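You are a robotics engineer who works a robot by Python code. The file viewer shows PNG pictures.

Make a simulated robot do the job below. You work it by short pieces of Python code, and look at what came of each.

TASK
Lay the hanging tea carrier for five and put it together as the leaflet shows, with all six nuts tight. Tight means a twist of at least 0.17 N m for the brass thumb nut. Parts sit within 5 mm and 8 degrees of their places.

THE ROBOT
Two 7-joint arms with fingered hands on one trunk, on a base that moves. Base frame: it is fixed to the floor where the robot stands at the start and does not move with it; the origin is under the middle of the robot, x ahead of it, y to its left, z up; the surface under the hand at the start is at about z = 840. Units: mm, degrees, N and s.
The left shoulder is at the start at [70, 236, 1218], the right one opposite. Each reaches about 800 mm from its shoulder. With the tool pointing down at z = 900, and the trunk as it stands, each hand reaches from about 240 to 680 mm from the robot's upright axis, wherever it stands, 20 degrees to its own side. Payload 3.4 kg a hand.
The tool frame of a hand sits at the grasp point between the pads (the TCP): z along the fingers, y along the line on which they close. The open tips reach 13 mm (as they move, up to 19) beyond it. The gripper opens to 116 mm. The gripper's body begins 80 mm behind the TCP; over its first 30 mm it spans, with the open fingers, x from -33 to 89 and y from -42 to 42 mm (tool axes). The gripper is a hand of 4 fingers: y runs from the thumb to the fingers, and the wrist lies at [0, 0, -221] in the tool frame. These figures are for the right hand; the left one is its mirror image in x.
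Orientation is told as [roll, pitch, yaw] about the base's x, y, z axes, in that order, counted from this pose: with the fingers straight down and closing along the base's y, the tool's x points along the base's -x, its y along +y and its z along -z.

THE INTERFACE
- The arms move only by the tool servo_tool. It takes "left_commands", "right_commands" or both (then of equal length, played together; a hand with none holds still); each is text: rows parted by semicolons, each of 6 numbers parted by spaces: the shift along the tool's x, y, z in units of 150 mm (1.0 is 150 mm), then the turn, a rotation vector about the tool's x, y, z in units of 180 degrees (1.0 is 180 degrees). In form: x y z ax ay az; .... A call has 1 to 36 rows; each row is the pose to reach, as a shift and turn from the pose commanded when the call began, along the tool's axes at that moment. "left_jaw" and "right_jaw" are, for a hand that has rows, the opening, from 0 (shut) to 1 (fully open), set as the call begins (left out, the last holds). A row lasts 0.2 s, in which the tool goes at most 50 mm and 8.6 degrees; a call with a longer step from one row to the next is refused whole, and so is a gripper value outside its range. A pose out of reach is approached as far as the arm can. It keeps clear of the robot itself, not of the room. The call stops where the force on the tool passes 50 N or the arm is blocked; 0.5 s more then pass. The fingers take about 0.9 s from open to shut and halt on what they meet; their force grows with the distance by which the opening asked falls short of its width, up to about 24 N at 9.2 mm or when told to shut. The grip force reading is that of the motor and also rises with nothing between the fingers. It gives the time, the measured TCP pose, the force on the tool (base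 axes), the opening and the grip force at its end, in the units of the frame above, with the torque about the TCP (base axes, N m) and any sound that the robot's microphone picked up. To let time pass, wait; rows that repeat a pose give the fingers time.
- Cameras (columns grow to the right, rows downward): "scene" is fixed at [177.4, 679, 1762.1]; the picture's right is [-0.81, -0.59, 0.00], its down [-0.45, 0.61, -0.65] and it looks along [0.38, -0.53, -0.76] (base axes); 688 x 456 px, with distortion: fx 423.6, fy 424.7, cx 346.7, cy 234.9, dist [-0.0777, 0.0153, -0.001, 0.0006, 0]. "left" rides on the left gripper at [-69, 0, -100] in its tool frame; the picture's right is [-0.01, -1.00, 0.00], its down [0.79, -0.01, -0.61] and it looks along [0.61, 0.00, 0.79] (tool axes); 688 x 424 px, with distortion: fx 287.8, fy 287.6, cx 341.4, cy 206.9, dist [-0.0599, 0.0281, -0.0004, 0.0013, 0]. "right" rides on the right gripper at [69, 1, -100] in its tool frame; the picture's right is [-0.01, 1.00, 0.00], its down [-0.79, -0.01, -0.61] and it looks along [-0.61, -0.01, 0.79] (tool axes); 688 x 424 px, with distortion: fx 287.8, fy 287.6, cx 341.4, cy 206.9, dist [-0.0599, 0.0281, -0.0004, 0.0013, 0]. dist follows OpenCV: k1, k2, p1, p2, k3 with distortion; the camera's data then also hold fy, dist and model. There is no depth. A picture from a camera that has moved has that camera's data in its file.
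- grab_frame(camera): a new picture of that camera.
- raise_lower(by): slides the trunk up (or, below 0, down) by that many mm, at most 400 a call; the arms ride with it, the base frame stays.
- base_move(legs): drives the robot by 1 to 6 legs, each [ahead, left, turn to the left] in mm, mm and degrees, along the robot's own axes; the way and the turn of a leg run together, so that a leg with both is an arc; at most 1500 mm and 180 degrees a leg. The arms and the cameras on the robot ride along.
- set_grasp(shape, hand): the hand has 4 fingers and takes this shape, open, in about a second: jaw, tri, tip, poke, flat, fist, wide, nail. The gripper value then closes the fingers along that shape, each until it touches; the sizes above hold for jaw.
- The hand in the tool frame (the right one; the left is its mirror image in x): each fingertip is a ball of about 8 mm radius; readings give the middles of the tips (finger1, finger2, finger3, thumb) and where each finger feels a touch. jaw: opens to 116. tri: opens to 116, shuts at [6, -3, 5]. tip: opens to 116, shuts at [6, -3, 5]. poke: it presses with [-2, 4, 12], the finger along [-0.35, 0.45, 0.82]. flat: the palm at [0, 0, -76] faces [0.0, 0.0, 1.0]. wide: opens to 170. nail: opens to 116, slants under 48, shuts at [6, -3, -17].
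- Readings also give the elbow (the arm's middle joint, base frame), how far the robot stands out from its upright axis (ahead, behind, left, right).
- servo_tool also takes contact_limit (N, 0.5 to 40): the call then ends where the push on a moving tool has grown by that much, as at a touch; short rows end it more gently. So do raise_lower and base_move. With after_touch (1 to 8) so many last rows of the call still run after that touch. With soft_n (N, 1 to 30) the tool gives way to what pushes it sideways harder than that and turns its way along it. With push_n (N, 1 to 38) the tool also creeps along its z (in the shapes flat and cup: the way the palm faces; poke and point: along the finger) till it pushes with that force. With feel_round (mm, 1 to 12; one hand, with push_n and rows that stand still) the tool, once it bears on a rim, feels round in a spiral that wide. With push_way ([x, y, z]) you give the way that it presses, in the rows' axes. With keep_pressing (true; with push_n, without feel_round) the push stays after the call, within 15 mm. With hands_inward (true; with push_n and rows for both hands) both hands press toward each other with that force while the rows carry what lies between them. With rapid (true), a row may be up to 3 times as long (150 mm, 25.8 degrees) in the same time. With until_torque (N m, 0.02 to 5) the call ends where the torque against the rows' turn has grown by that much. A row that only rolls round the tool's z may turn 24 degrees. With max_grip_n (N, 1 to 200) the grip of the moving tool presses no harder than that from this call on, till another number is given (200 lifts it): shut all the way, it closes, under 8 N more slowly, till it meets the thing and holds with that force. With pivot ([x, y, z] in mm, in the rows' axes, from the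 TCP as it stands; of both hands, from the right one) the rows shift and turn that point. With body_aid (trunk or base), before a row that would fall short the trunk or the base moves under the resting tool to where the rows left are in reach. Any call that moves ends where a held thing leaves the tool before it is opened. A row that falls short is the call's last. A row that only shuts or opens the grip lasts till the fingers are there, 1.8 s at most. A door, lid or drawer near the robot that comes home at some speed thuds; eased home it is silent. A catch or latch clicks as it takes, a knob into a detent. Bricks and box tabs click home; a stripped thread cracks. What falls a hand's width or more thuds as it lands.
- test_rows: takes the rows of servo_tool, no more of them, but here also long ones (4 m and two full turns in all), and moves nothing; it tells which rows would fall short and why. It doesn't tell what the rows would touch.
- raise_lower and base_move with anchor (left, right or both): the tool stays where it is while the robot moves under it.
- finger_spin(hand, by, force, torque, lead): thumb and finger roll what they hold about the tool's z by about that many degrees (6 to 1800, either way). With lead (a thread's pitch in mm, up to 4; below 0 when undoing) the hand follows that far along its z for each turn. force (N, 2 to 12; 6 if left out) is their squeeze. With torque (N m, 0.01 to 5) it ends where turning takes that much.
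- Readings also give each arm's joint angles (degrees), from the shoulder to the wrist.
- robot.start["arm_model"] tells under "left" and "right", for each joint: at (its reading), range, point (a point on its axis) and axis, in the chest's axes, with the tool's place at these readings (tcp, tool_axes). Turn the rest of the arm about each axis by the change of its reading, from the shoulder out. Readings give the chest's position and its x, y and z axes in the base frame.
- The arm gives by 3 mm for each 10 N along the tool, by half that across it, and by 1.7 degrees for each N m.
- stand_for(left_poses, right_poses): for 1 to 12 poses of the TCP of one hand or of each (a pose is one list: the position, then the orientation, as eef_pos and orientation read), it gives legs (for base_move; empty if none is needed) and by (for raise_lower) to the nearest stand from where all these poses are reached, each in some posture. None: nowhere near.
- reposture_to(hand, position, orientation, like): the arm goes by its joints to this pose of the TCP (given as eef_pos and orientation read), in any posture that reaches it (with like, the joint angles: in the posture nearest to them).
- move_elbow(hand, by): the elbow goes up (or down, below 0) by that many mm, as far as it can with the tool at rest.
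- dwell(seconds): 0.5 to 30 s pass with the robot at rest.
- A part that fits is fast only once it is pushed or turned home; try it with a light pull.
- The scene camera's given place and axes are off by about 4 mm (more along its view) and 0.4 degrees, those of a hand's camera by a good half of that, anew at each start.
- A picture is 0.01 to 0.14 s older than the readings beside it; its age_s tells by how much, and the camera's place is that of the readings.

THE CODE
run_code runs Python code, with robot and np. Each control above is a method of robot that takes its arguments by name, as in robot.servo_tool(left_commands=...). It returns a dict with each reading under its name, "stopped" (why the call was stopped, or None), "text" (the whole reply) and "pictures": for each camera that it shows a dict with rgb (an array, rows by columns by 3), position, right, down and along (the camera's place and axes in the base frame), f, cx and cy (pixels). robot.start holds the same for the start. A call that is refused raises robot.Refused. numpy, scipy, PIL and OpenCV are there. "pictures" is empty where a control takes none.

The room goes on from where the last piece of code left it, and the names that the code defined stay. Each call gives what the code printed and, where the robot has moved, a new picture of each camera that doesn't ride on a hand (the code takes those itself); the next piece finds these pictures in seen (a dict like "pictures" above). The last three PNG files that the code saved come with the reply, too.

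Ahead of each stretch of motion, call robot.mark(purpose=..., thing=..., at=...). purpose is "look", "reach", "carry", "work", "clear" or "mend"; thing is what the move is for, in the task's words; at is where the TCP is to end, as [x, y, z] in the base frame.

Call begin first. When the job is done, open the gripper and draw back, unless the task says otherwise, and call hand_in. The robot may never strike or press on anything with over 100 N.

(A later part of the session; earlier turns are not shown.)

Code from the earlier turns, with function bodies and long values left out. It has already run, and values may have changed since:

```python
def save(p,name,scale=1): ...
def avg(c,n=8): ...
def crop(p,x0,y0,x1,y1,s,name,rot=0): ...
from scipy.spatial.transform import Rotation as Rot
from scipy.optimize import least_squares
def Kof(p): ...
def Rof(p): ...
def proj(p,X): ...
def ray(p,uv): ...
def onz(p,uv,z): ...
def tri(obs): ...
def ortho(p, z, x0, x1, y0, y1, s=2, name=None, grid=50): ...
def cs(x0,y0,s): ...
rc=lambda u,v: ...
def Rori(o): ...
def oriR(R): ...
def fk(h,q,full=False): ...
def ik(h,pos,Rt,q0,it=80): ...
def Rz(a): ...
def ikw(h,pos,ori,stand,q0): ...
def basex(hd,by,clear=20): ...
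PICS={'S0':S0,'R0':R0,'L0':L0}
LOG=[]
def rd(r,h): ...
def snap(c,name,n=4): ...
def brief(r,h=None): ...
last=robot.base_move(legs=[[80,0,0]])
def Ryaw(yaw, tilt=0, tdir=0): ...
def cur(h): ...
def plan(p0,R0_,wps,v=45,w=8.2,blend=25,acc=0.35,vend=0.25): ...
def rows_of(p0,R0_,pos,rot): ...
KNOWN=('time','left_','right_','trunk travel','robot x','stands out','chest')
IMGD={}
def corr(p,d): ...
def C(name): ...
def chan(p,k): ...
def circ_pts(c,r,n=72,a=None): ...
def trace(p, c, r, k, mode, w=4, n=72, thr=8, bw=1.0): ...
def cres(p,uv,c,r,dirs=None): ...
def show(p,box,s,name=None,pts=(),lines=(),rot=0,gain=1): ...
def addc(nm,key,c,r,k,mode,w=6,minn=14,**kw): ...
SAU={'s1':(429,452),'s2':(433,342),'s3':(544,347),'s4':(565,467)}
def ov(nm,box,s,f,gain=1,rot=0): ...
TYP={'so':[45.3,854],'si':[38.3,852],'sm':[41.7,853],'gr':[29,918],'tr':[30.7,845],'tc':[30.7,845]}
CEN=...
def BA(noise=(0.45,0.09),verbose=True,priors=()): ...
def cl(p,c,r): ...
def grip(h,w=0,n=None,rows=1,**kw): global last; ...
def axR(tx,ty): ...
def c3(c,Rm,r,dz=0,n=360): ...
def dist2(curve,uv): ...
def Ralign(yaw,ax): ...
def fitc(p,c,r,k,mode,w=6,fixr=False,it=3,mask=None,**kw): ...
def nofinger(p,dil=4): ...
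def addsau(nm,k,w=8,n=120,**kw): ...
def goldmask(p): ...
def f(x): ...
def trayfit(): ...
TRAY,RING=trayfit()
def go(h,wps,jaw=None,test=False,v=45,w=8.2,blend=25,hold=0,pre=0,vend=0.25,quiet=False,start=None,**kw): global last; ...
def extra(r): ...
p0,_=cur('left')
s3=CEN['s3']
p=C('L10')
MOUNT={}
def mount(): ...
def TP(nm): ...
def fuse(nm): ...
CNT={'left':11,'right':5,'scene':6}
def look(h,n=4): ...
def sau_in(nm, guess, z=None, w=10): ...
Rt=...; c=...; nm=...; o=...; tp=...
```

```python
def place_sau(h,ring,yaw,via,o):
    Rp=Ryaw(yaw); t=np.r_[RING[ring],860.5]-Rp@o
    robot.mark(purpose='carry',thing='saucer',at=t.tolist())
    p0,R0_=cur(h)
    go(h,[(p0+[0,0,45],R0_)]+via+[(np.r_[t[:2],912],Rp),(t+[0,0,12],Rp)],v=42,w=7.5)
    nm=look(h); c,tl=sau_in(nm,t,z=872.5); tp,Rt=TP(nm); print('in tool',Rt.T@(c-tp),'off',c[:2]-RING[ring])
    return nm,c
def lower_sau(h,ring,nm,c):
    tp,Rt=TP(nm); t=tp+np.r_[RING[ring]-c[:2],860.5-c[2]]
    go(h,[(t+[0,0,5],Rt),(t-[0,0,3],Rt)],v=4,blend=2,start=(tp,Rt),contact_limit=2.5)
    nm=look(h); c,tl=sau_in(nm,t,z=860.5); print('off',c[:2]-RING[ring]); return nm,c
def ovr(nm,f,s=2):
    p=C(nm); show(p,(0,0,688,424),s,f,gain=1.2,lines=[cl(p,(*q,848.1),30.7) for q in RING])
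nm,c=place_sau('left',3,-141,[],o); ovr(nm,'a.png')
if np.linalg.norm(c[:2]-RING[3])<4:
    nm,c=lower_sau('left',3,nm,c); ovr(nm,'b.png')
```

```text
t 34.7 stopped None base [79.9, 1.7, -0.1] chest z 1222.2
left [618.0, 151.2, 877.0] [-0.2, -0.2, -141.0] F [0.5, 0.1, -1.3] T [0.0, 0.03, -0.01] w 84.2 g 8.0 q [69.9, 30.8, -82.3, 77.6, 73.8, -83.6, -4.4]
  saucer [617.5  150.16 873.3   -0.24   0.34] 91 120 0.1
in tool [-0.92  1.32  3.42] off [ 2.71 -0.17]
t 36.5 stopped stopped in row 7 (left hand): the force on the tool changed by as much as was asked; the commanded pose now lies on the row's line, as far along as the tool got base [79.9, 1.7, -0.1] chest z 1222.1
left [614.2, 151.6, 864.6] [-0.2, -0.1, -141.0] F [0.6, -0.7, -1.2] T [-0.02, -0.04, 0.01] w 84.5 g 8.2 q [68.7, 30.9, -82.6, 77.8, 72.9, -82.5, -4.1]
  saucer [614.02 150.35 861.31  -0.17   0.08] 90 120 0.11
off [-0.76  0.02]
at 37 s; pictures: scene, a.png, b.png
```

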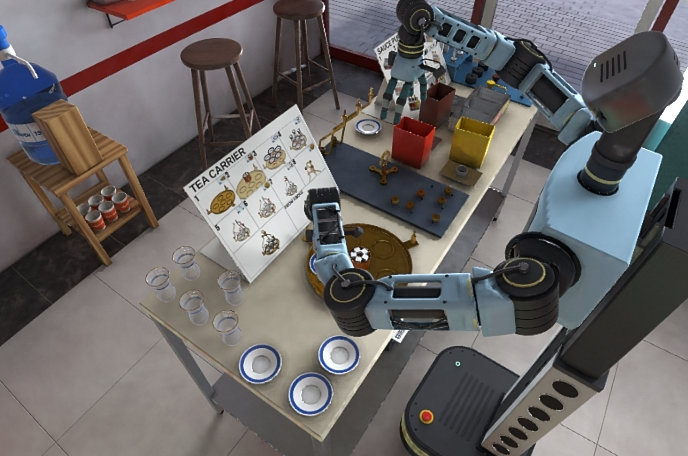

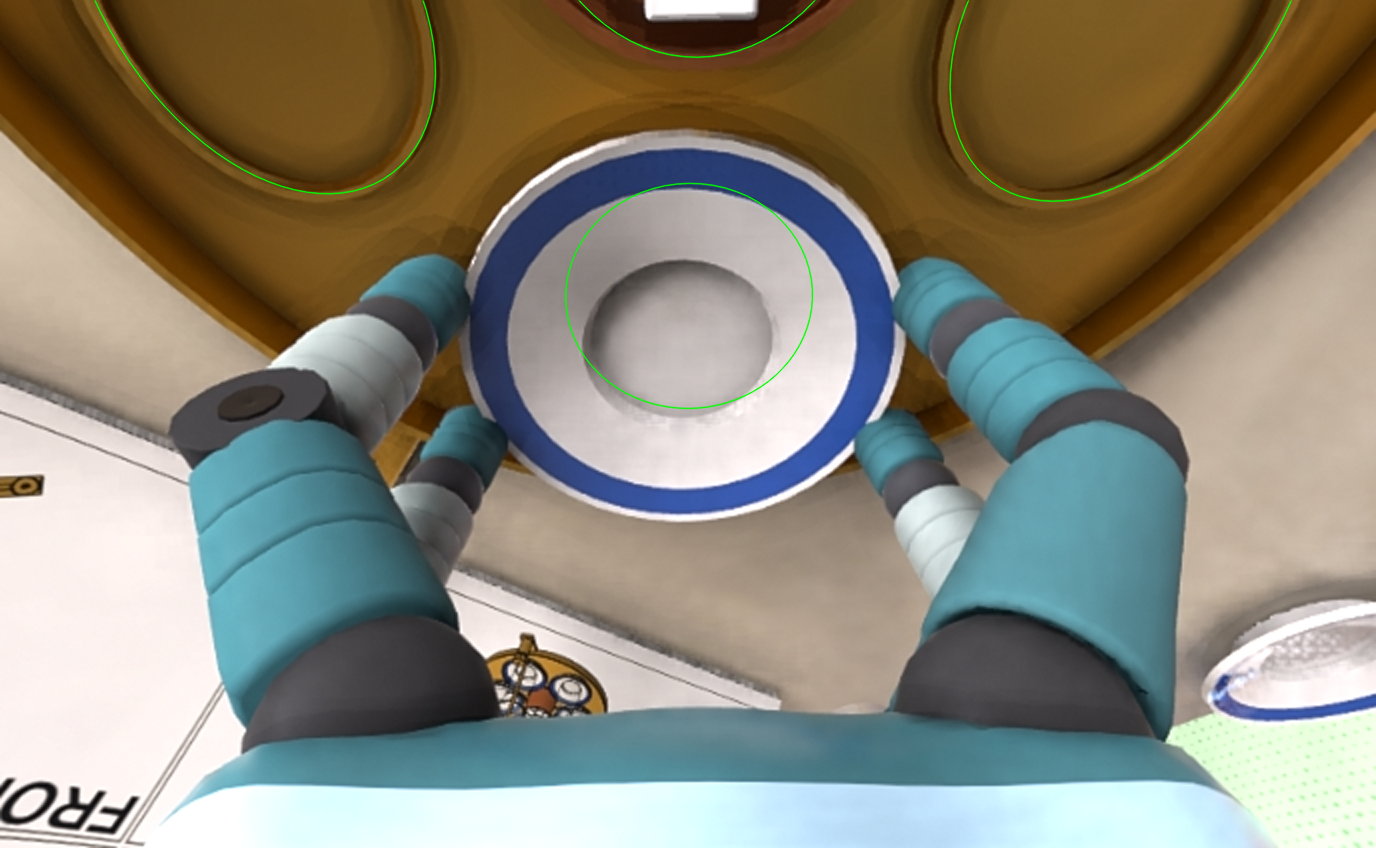

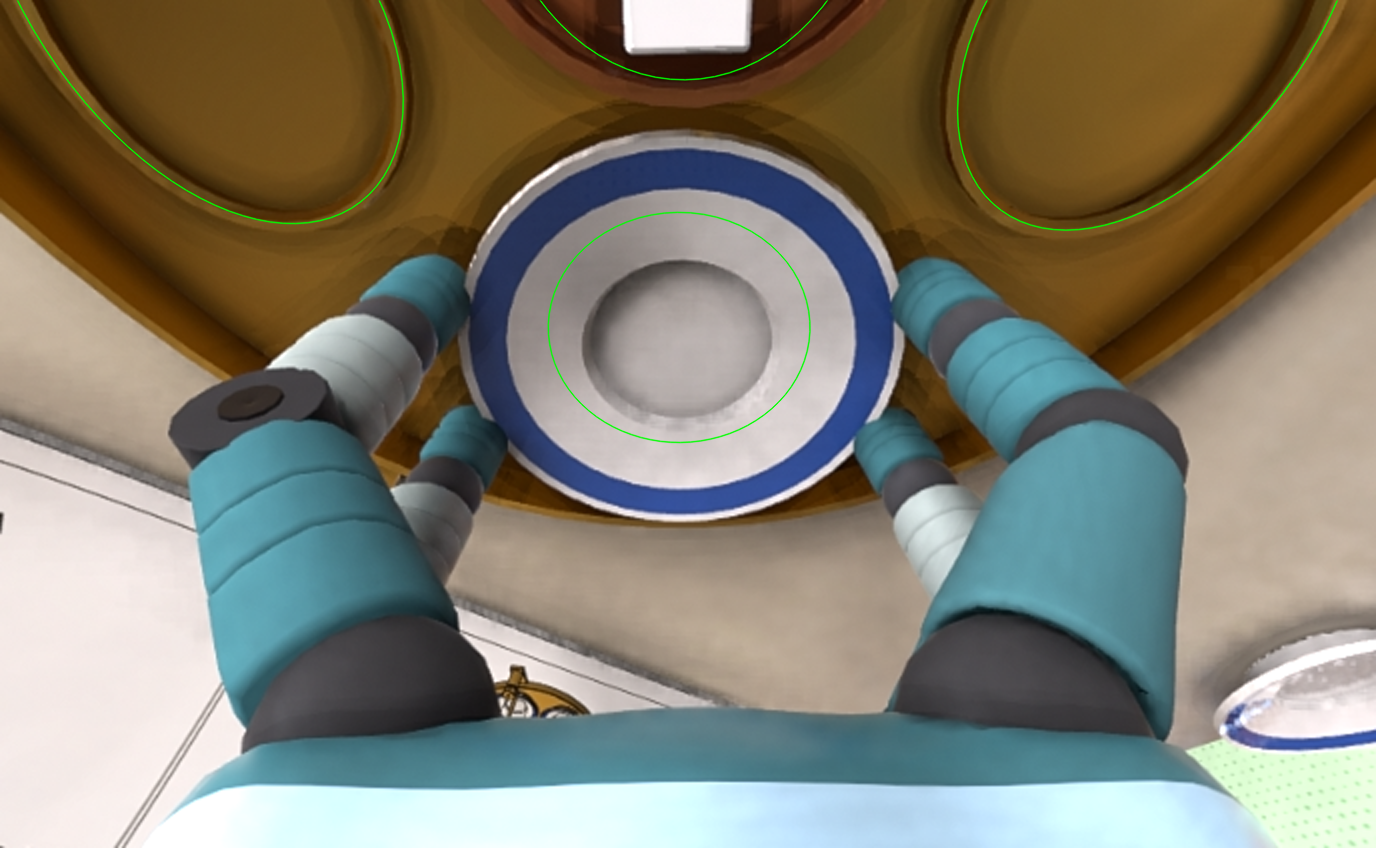

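```python
def fetch_sau(h,k,yaw,via=[],zup=925,rel=96):
    p0,R0_=cur(h); s=CEN[k]; Rp=Ryaw(yaw)
    robot.mark(purpose='clear',thing='saucer',at=[p0[0],p0[1],zup])
    grip(h,rel)
    robot.mark(purpose='reach',thing='saucer',at=[s[0],s[1],861])
    go(h,[((p0[0],p0[1],zup),R0_)]+via+[((*s,zup),Rp),((*s,900),Rp)])
    nm=look(h); c,_=sau_in(nm,s); save(PICS[nm],'a.png',1.5)
    if c is None or np.linalg.norm(c[:2]-s)>6: print('moved?'); return None
    go(h,[((c[0],c[1],c[2]+3),Rp)],start=TP(nm),v=18,jaw=108)
    nm=look(h); c,_=sau_in(nm,c); save(PICS[nm],'b.png',1.5)
    if c is None: return None
    tp,Rt=TP(nm); o=Rt.T@(c-tp); print('in tool',o)
    if np.hypot(*o[:2])<3.5 and abs(o[2]-3)<2.5:
        grip(h,0,n=8); nm=look(h); c,tl=sau_in(nm,c); tp,Rt=TP(nm); o=Rt.T@(c-tp); print('in tool',o); save(PICS[nm],'b.png',1.5)
        return o
o=fetch_sau('left','s2',-55)
```

```text
t 37.6 stopped None base [79.8, 1.7, -0.1] chest z 1222.2
left [613.5, 151.8, 865.0] [-0.2, -0.2, -141.0] F [-0.4, -0.1, -0.2] T [-0.04, 0.0, -0.02] w 96.3 g 0.0 q [68.6, 31.1, -82.6, 78.1, 72.9, -82.5, -4.1]
  tips [[-19.0, 55.5, 4.9], [18.4, 54.7, 4.8], [18.9, -55.5, 4.6], [-19.0, -55.5, 5.2]] {}
t 41.5 stopped None base [79.9, 1.7, -0.1] chest z 1223.1
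left [434.0, 339.7, 898.8] [0.1, -0.3, -54.9] F [0.3, -0.6, 0.8] T [0.02, 0.0, -0.01] w 97.1 g 0.1 q [55.2, 86.8, -75.4, 125.7, 76.4, -74.6, 75.5]
  saucer [433.73 340.3  857.56  -0.01  -0.12] 120 120 0.09
t 43.0 stopped None base [79.9, 1.7, -0.1] chest z 1223.1
left [435.2, 341.3, 859.8] [0.1, -0.2, -54.9] F [-0.1, -0.2, 0.4] T [0.01, 0.02, 0.0] w 108.9 g 0.0 q [51.5, 83.7, -77.9, 121.9, 72.0, -70.0, 75.9]
  saucer [433.83 341.01 856.18   0.07  -0.1 ] 120 120 0.11
in tool [ 0.93 -1.41  2.94]
t 44.4 stopped None base [79.9, 1.7, -0.1] chest z 1223.1
left [435.4, 341.5, 859.7] [-0.1, 0.2, -55.0] F [-0.5, 0.9, -0.2] T [0.02, 0.01, -0.01] w 86.1 g 8.0 q [51.6, 83.3, -77.8, 121.7, 71.9, -70.7, 76.0]
  tips [[-19.1, 49.3, 5.2], [19.1, 49.5, 5.2], [19.3, -49.9, 5.7], [-18.8, -51.6, 4.9]] {'left_touch': [[-16.2, 43.7, 2.6], [16.0, 44.1, 3.6], [15.5, -45.8, 3.7], [-16.5, -45.3, 2.6]]}
  saucer [434.1  342.12 856.65  -0.12   0.06] 95 120 0.09
in tool [ 1.04 -0.52  2.91]
at 44 s; pictures: scene, a.png, b.png
```

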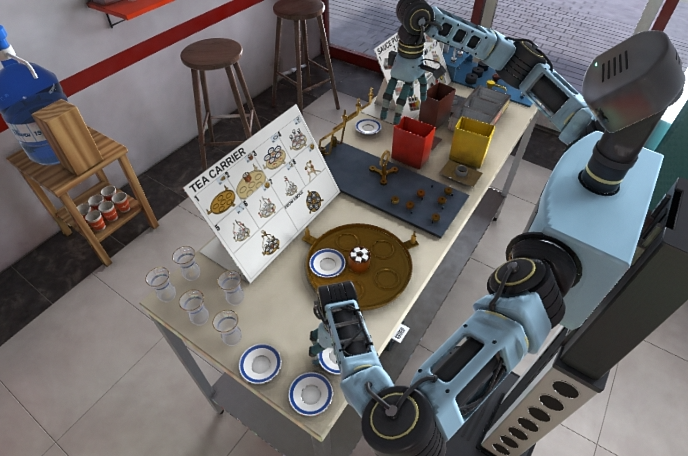

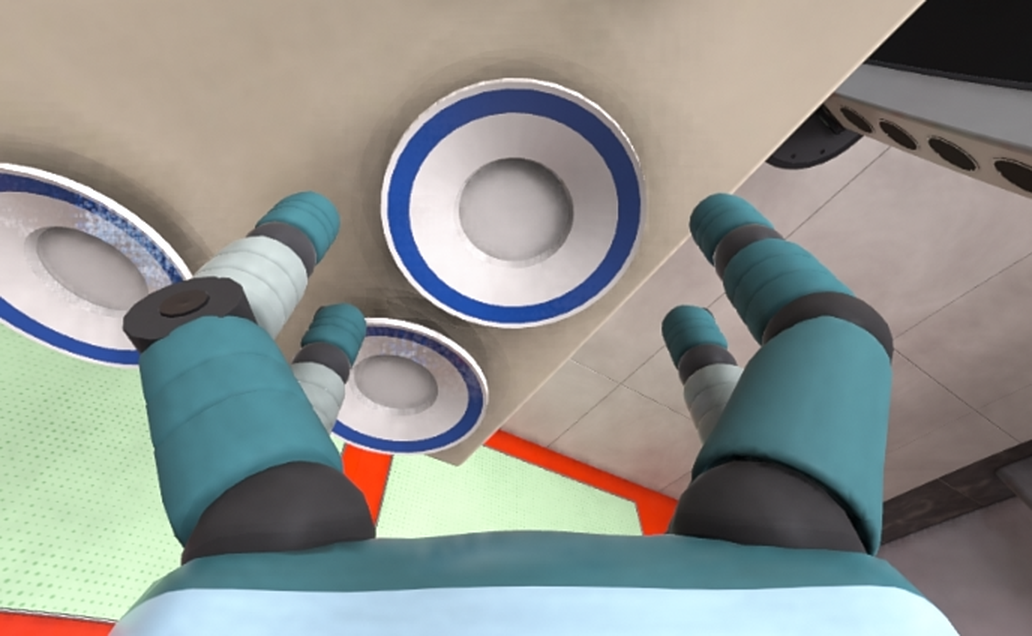

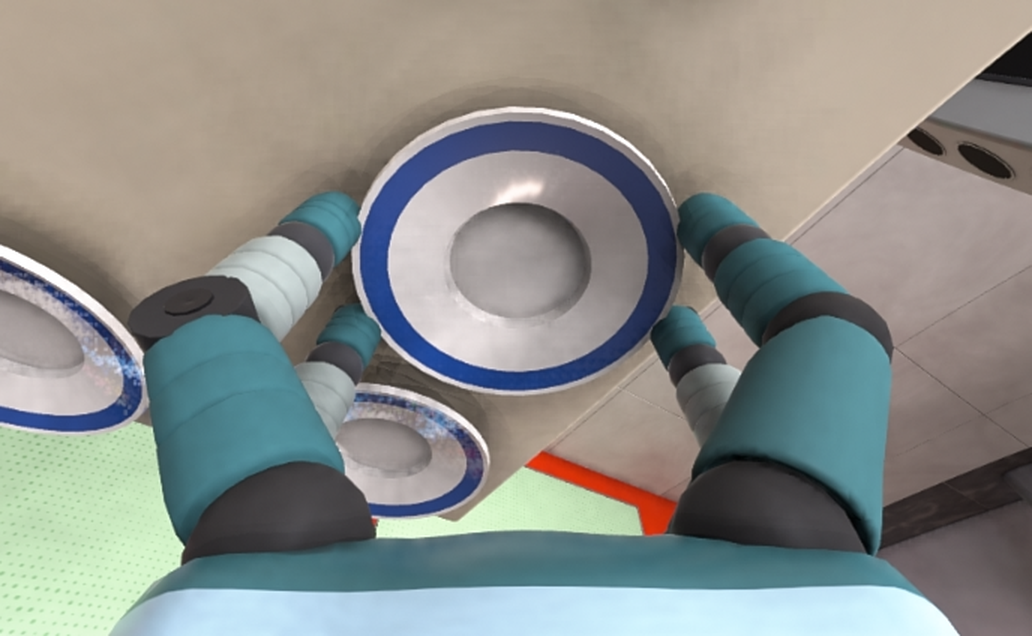

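```python
def place_sau(h,ring,yaw,o,zup=935,via=[]):
    Rp=Ryaw(yaw); t=np.r_[RING[ring],860.8]-Rp@o
    robot.mark(purpose='carry',thing='saucer',at=t.tolist())
    p0,R0_=cur(h)
    go(h,[((p0[0],p0[1],zup),R0_)]+via+[(np.r_[t[:2],zup],Rp),(t+[0,0,16],Rp)],v=42,w=7.5)
    nm=look(h); c,tl=sau_in(nm,t,z=876.5); ovr(nm,'a.png',1.5)
    if c is None: return nm,None
    tp,Rt=TP(nm); print('in tool',Rt.T@(c-tp),'off',c[:2]-RING[ring])
    if np.linalg.norm(c[:2]-RING[ring])<5 and np.abs(tl).max()<3:
        t=tp+np.r_[RING[ring]-c[:2],860.8-c[2]]
        go(h,[(t+[0,0,9],Rp),(t-[0,0,3],Rp)],v=5,blend=2,start=(tp,Rt),contact_limit=2.5)
        nm=look(h); c,tl=sau_in(nm,t,z=860.8); print('off',c[:2]-RING[ring]); ovr(nm,'b.png',1.5)
    return nm,c
nm,c=place_sau('left',2,-47.6,o)
```

```text
t 48.5 stopped None base [79.9, 1.7, -0.1] chest z 1224.5
left [619.8, 47.9, 881.4] [0.1, 0.0, -47.7] F [-0.8, -0.4, -0.8] T [0.03, 0.05, -0.03] w 86.2 g 8.4 q [68.2, 13.1, -78.3, 66.7, 67.7, -87.3, 94.3]
  saucer [618.42  48.38 879.39  -0.24  -0.28] 98 120 0.09
in tool [ 0.95 -0.62  2.7 ] off [-1.42 -1.49]
t 50.4 stopped stopped in row 7 (left hand): the force on the tool changed by as much as was asked; the commanded pose now lies on the row's line, as far along as the tool got base [79.9, 1.7, -0.1] chest z 1223.7
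left [620.7, 49.6, 864.9] [0.1, 0.1, -47.7] F [0.6, 0.5, -0.4] T [0.0, 0.01, -0.03] w 86.1 g 7.7 q [67.8, 12.5, -80.4, 64.5, 68.3, -84.6, 93.5]
  saucer [619.7   49.58 861.46   0.03  -0.1 ] 100 120 0.08
off [-0.14 -0.29]
at 50 s; pictures: scene, a.png, b.png
```

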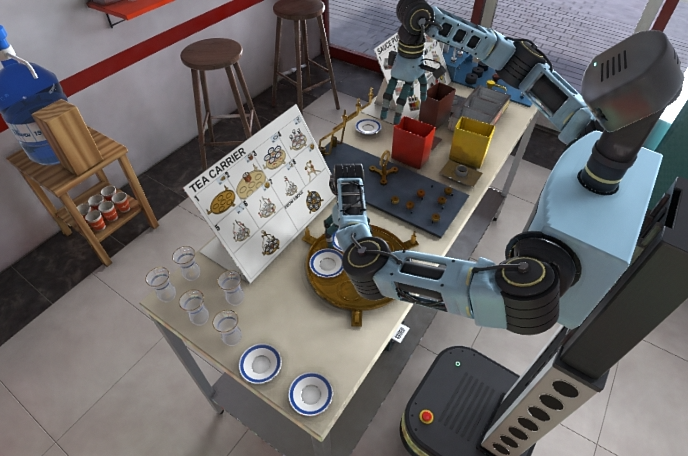

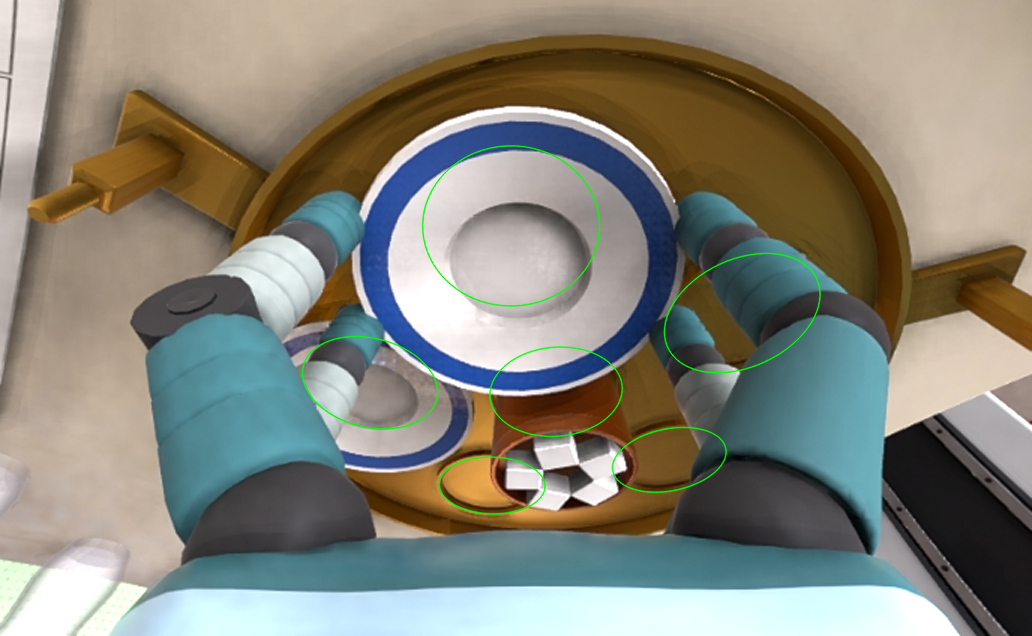

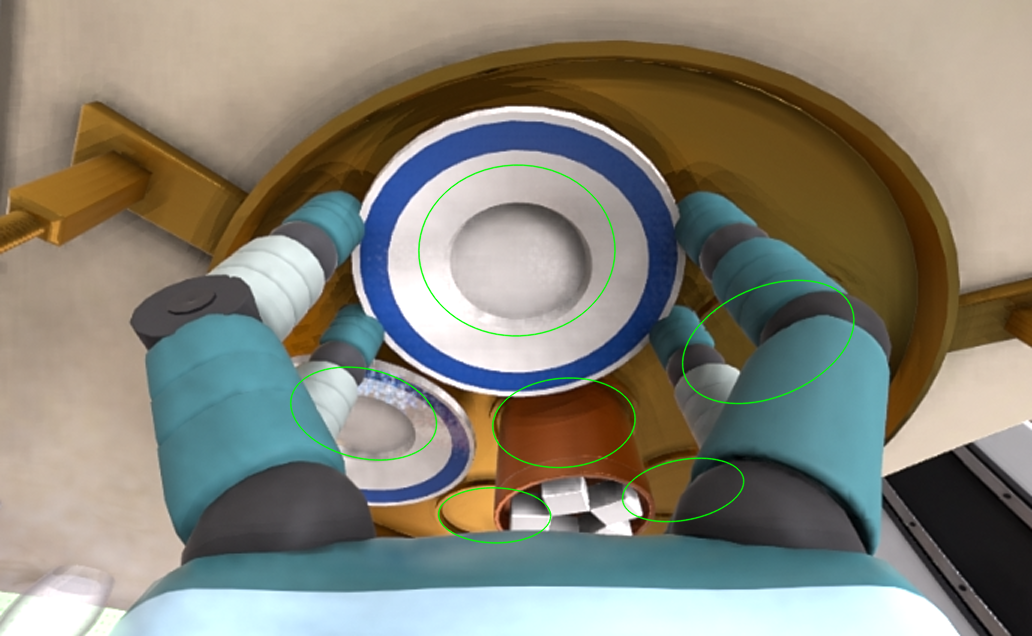

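```python
o=fetch_sau('left','s1',-55,zup=930,rel=95)
if o is not None and 78<last['left_grip_width']<92:
    nm,c=place_sau('left',4,-54.6,o,zup=925)
```

```text
t 51.5 stopped None base [79.9, 1.7, -0.1] chest z 1223.8
left [620.7, 49.5, 865.3] [0.1, 0.0, -47.7] F [-0.1, -0.4, 0.6] T [0.0, 0.01, -0.03] w 94.8 g 0.0 q [67.8, 12.5, -80.4, 64.5, 68.3, -84.6, 93.5]
  tips [[-18.7, 55.1, 4.8], [18.6, 56.1, 5.4], [18.9, -55.3, 4.7], [-19.6, -55.3, 5.3]] {}
t 55.6 stopped None base [79.9, 1.7, -0.1] chest z 1227.2
left [431.6, 450.9, 899.0] [-0.2, -0.4, -54.7] F [-0.1, 0.0, 0.2] T [-0.01, -0.03, 0.01] w 95.6 g 0.2 q [52.8, 97.0, -74.7, 113.3, 85.3, -68.1, 53.1]
  saucer [429.58 450.   857.09  -0.03  -0.05] 120 120 0.08
t 57.0 stopped None base [79.9, 1.7, -0.1] chest z 1227.2
left [428.3, 450.2, 859.2] [0.2, 0.3, -55.2] F [0.7, -0.3, 0.7] T [0.03, 0.03, 0.01] w 109.0 g 0.1 q [49.3, 93.7, -77.5, 110.9, 81.3, -62.8, 54.4]
  saucer [429.45 450.38 857.3    0.05  -0.07] 120 120 0.13
in tool [-0.25  0.86  2.39]
t 58.6 stopped None base [79.9, 1.7, -0.1] chest z 1227.2
left [428.2, 450.2, 858.8] [0.2, 0.2, -55.2] F [-0.6, 0.2, -0.3] T [0.0, 0.03, -0.04] w 86.1 g 8.4 q [49.3, 93.7, -77.6, 110.9, 81.3, -62.7, 54.4]
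  tips [[-19.2, 49.6, 5.4], [19.4, 49.7, 4.6], [18.3, -48.8, 4.9], [-18.9, -49.3, 4.7]] {'left_touch': [[-15.7, 45.6, 2.9], [15.9, 45.0, 3.2], [16.6, -44.2, 3.2], [-16.5, -45.2, 3.2]]}
  saucer [428.79 450.31 857.31   0.37   0.  ] 92 120 0.12
in tool [0.04 0.37 1.97]
t 62.2 stopped None base [79.9, 1.7, -0.1] chest z 1222.5
left [515.5, 176.0, 878.7] [-0.2, 0.0, -54.7] F [0.0, -0.1, 0.0] T [-0.03, -0.01, -0.05] w 84.4 g 7.7 q [60.9, 47.8, -77.5, 108.2, 68.8, -86.9, 94.2]
  saucer [516.76 175.56 877.27  -0.52   0.14] 93 120 0.07
in tool [-0.09  0.45  1.7 ] off [-0.93 -1.01]
t 64.3 stopped stopped in row 7 (left hand): the force on the tool changed by as much as was asked; the commanded pose now lies on the row's line, as far along as the tool got base [79.9, 1.7, -0.1] chest z 1222.4
left [518.0, 176.3, 863.0] [-0.1, 0.0, -54.7] F [-0.5, 0.7, -0.1] T [0.04, -0.01, 0.02] w 85.4 g 8.1 q [59.4, 47.3, -78.3, 106.5, 67.1, -85.0, 93.4]
  saucer [517.66 176.54 861.67  -0.09   0.11] 95 120 0.09
off [-0.02 -0.03]
at 64 s; pictures: scene, a.png, b.png
```

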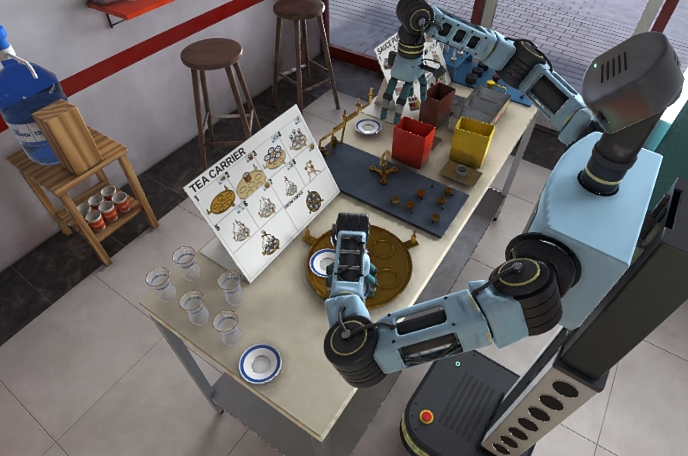

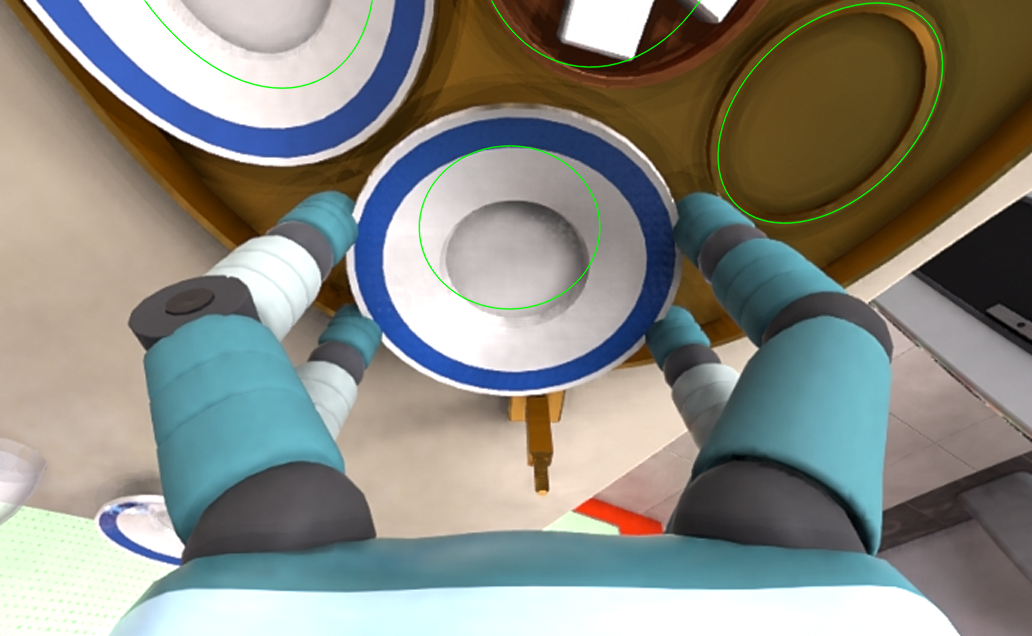

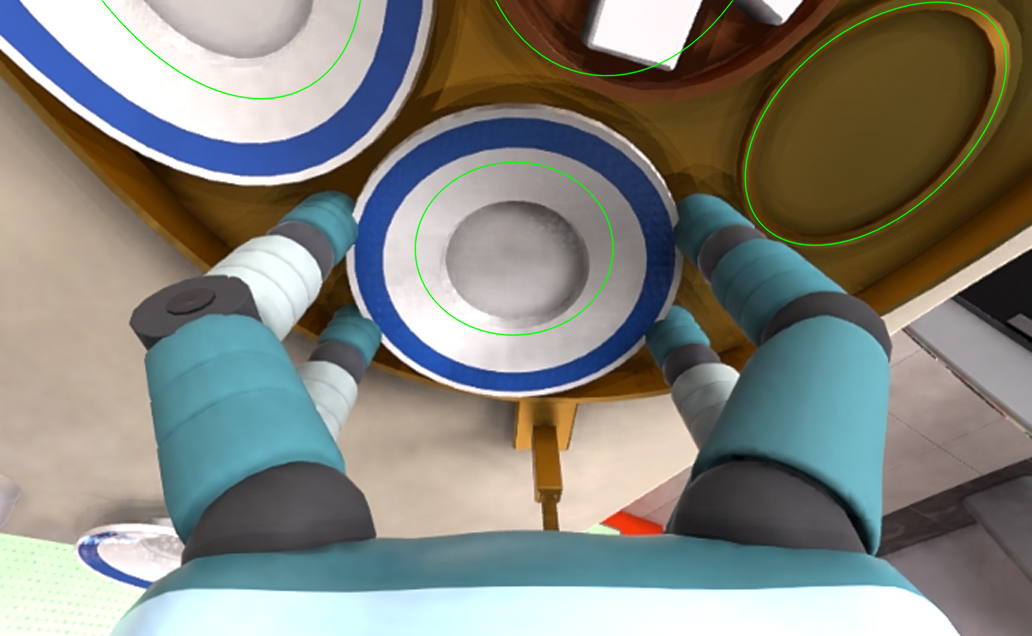

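```python
o=fetch_sau('left','s4',-165,zup=935,rel=95)
if o is not None and 78<last['left_grip_width']<92:
    nm,c=place_sau('left',0,-162.6,o,zup=930)
```

```text
t 65.6 stopped None base [79.9, 1.7, -0.1] chest z 1222.5
left [517.9, 176.1, 863.0] [-0.2, 0.0, -54.7] F [1.0, -0.1, -0.1] T [-0.01, -0.04, 0.0] w 94.6 g 0.1 q [59.3, 47.3, -78.2, 106.4, 67.2, -85.0, 93.3]
  tips [[-19.0, 54.4, 5.3], [19.7, 55.2, 5.1], [19.4, -54.8, 5.0], [-19.0, -55.3, 5.3]] {}
t 70.2 stopped None base [79.9, 1.7, -0.1] chest z 1221.9
left [562.2, 466.1, 899.3] [0.0, 0.1, -164.6] F [-0.3, 1.1, 0.0] T [-0.02, 0.01, 0.02] w 95.2 g 0.1 q [63.8, 70.7, -73.7, 80.6, 82.9, -79.9, -65.1]
  saucer [565.69 463.71 857.11  -0.12   0.03] 120 120 0.07
t 71.7 stopped None base [79.9, 1.7, -0.1] chest z 1221.9
left [566.2, 462.5, 860.5] [0.1, -0.1, -165.0] F [-0.2, -0.2, 0.9] T [0.03, -0.03, 0.01] w 108.8 g 0.2 q [60.2, 67.4, -74.7, 76.7, 81.9, -75.2, -66.2]
  saucer [565.04 464.18 856.56  -0.13   0.08] 114 118 0.12
in tool [-0.23 -1.56  3.3 ]
t 73.3 stopped None base [79.9, 1.7, -0.1] chest z 1221.9
left [566.2, 462.5, 860.2] [0.1, -0.1, -165.0] F [0.3, 0.7, 0.3] T [-0.03, 0.02, -0.01] w 85.4 g 7.6 q [60.2, 67.4, -74.7, 76.7, 81.9, -75.2, -66.2]
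  tips [[-18.6, 50.5, 5.1], [19.7, 49.1, 5.2], [18.8, -50.5, 4.6], [-19.0, -51.1, 4.6]] {'left_touch': [[-15.9, 45.5, 3.2], [16.7, 44.2, 3.8], [16.1, -45.6, 2.6], [-16.9, -43.4, 4.5]]}
  saucer [565.98 462.55 856.7   -0.08   0.14] 88 109 0.11
in tool [0.28 0.27 2.88]
t 77.7 stopped None base [79.9, 1.7, -0.1] chest z 1220.0
left [462.4, 91.3, 877.1] [-0.1, 0.0, -163.2] F [-0.3, -0.3, -1.5] T [-0.01, 0.02, -0.04] w 84.1 g 7.5 q [62.8, 37.6, -83.8, 114.8, 65.9, -89.3, 3.1]
  saucer [463.24  92.58 874.71   0.17   0.6 ] 83 113 0.1
in tool [0.47 0.31 2.53] off [0.52 0.25]
t 79.5 stopped stopped in row 6 (left hand): the force on the tool changed by as much as was asked; the commanded pose now lies on the row's line, as far along as the tool got base [79.9, 1.7, -0.1] chest z 1219.9
left [460.8, 94.4, 864.2] [-0.3, 0.3, -162.2] F [0.9, -0.2, -1.3] T [0.02, -0.01, 0.05] w 83.6 g 7.9 q [61.5, 37.5, -84.8, 114.2, 64.1, -88.2, 4.0]
  saucer [462.04  94.17 862.35   0.57  -0.14] 85 110 0.09
off [-0.68  1.84]
at 80 s; pictures: scene, a.png, b.png
```

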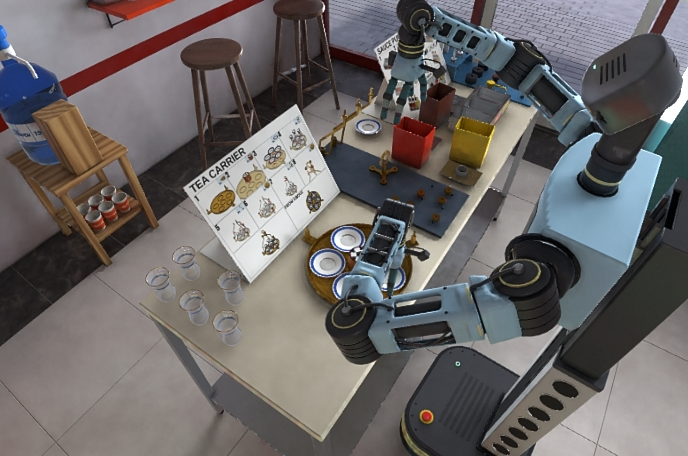

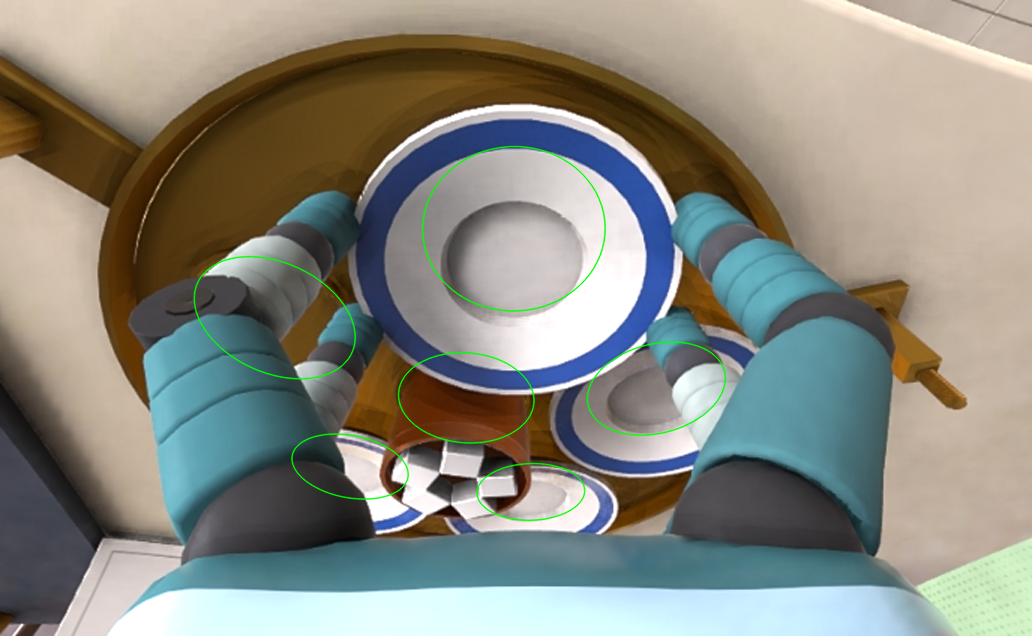

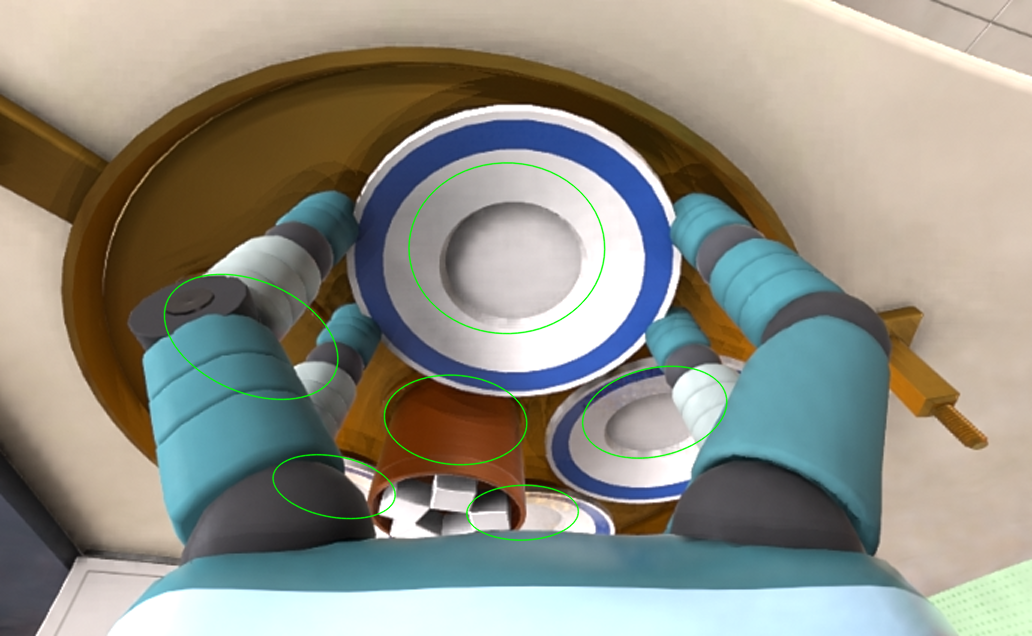

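```python
print(nm)
for i in [0,4,3]:
    sau_in(nm,RING[i],z=861.3,w=6)
sn=look('scene',8)
for i in [2,3]:
    print(fitc(C(sn),(*RING[i],859.6),41.5,'blue','ridge',w=4,thr=25)[:2],RING[i])
p=C(nm)
cc,r,uv,e=fitc(p,(*TRAY[:2],856),140.5,'sat','down',w=10,thr=25,n=360,mask=lambda uv:uv[:,1]<200); print(cc,r,len(uv),e)
p=C('L%d'%(CNT['left']-2))
cc,r,uv,e=fitc(p,(*TRAY[:2],856),140.5,'sat','down',w=10,thr=25,n=360,mask=lambda uv:uv[:,1]<200); print(cc,r,len(uv),e)
```

```text
L29
  saucer [462.03  94.17 862.37   0.56  -0.13] 87 110 0.1
  saucer [517.28 176.35 861.64  -0.08   0.12] 56 64 0.11
(array([618.8,  50.6, 859.6]), np.float64(41.51358427086971)) [619.83  49.87]
(array([613.45, 150.63, 859.6 ]), np.float64(41.670904174704)) [614.79 150.33]
[546.81  96.23 856.  ] 140.4456717817968 100 0.10228570980848117
[546.17  94.76 856.  ] 140.45882194557973 107 0.10356033399958549
at 80 s; pictures: none, as the robot has not moved
```

```python
p0,R0_=cur('left'); t=p0+[-0.3,-2.2,0]
robot.mark(purpose='carry',thing='saucer',at=(t-[0,0,1]).tolist())
go('left',[(t+[0,0,0.3],None),(t-[0,0,3],None)],v=2,blend=0,contact_limit=2.5)
nm=look('left')
for i in [0,4]: sau_in(nm,RING[i],z=861.3,w=6)
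p=C(nm); cc,r,uv,e=fitc(p,(*TRAY[:2],856),140.5,'sat','down',w=10,thr=25,n=360,mask=lambda uv:uv[:,1]<200); print(cc,r,len(uv),e)
```

```text
t 81.2 stopped stopped in row 5 (left hand): the force on the tool changed by as much as was asked; the commanded pose now lies on the row's line, as far along as the tool got base [79.9, 1.7, -0.1] chest z 1219.9
left [460.8, 90.4, 863.2] [-0.2, 0.2, -162.2] F [0.0, 0.2, 0.6] T [0.03, -0.03, 0.01] w 84.3 g 7.9 q [61.4, 36.9, -84.8, 113.8, 63.8, -88.2, 4.1]
  saucer [461.27  90.35 861.07   0.35   0.  ] 85 103 0.09
  saucer [515.93 174.69 862.09  -0.18   0.29] 49 62 0.13
[546.26  94.95 856.  ] 140.47504540920895 99 0.1110324433219359
at 81 s; pictures: scene
```

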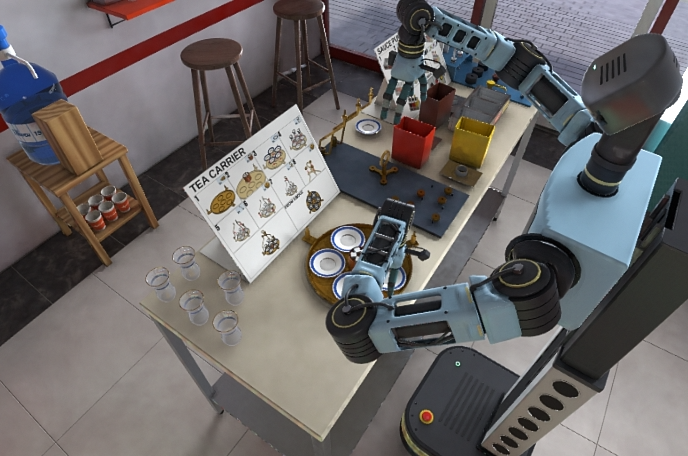

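```python
rn=look('right',8); sn=look('scene',10); print(rn,sn)
show(PICS[sn],(300,0,500,200),7,'a.png'); show(PICS['R1'],(0,40,400,380),3.6,'b.png'); show(PICS['R0'],(0,80,400,400),3.6,'c.png')
print(fitc(C(sn),(868,-418,855.9),41.5,'blue','ridge',w=5,thr=15)[:2])
```

```text
R5 S7
Traceback (most recent call last):
  File "code36", line 4, in <module>
    print(fitc(C(sn),(868,-418,855.9),41.5,'blue','ridge',w=5,thr=15)[:2])
          ~~~~^^^^^^^^^^^^^^^^^^^^^^^^^^^^^^^^^^^^^^^^^^^^^^^^^^^^^^^
  File "code23", line 10, in fitc
    s=least_squares(g,[c[0],c[1],r],loss='soft_l1',f_scale=0.5,bounds=(np.r_[c0[:2],r0]-15,np.r_[c0[:2],r0]+15))
ValueError: Initial guess is outside of provided bounds
at 81 s; pictures: a.png, b.png, c.png
```

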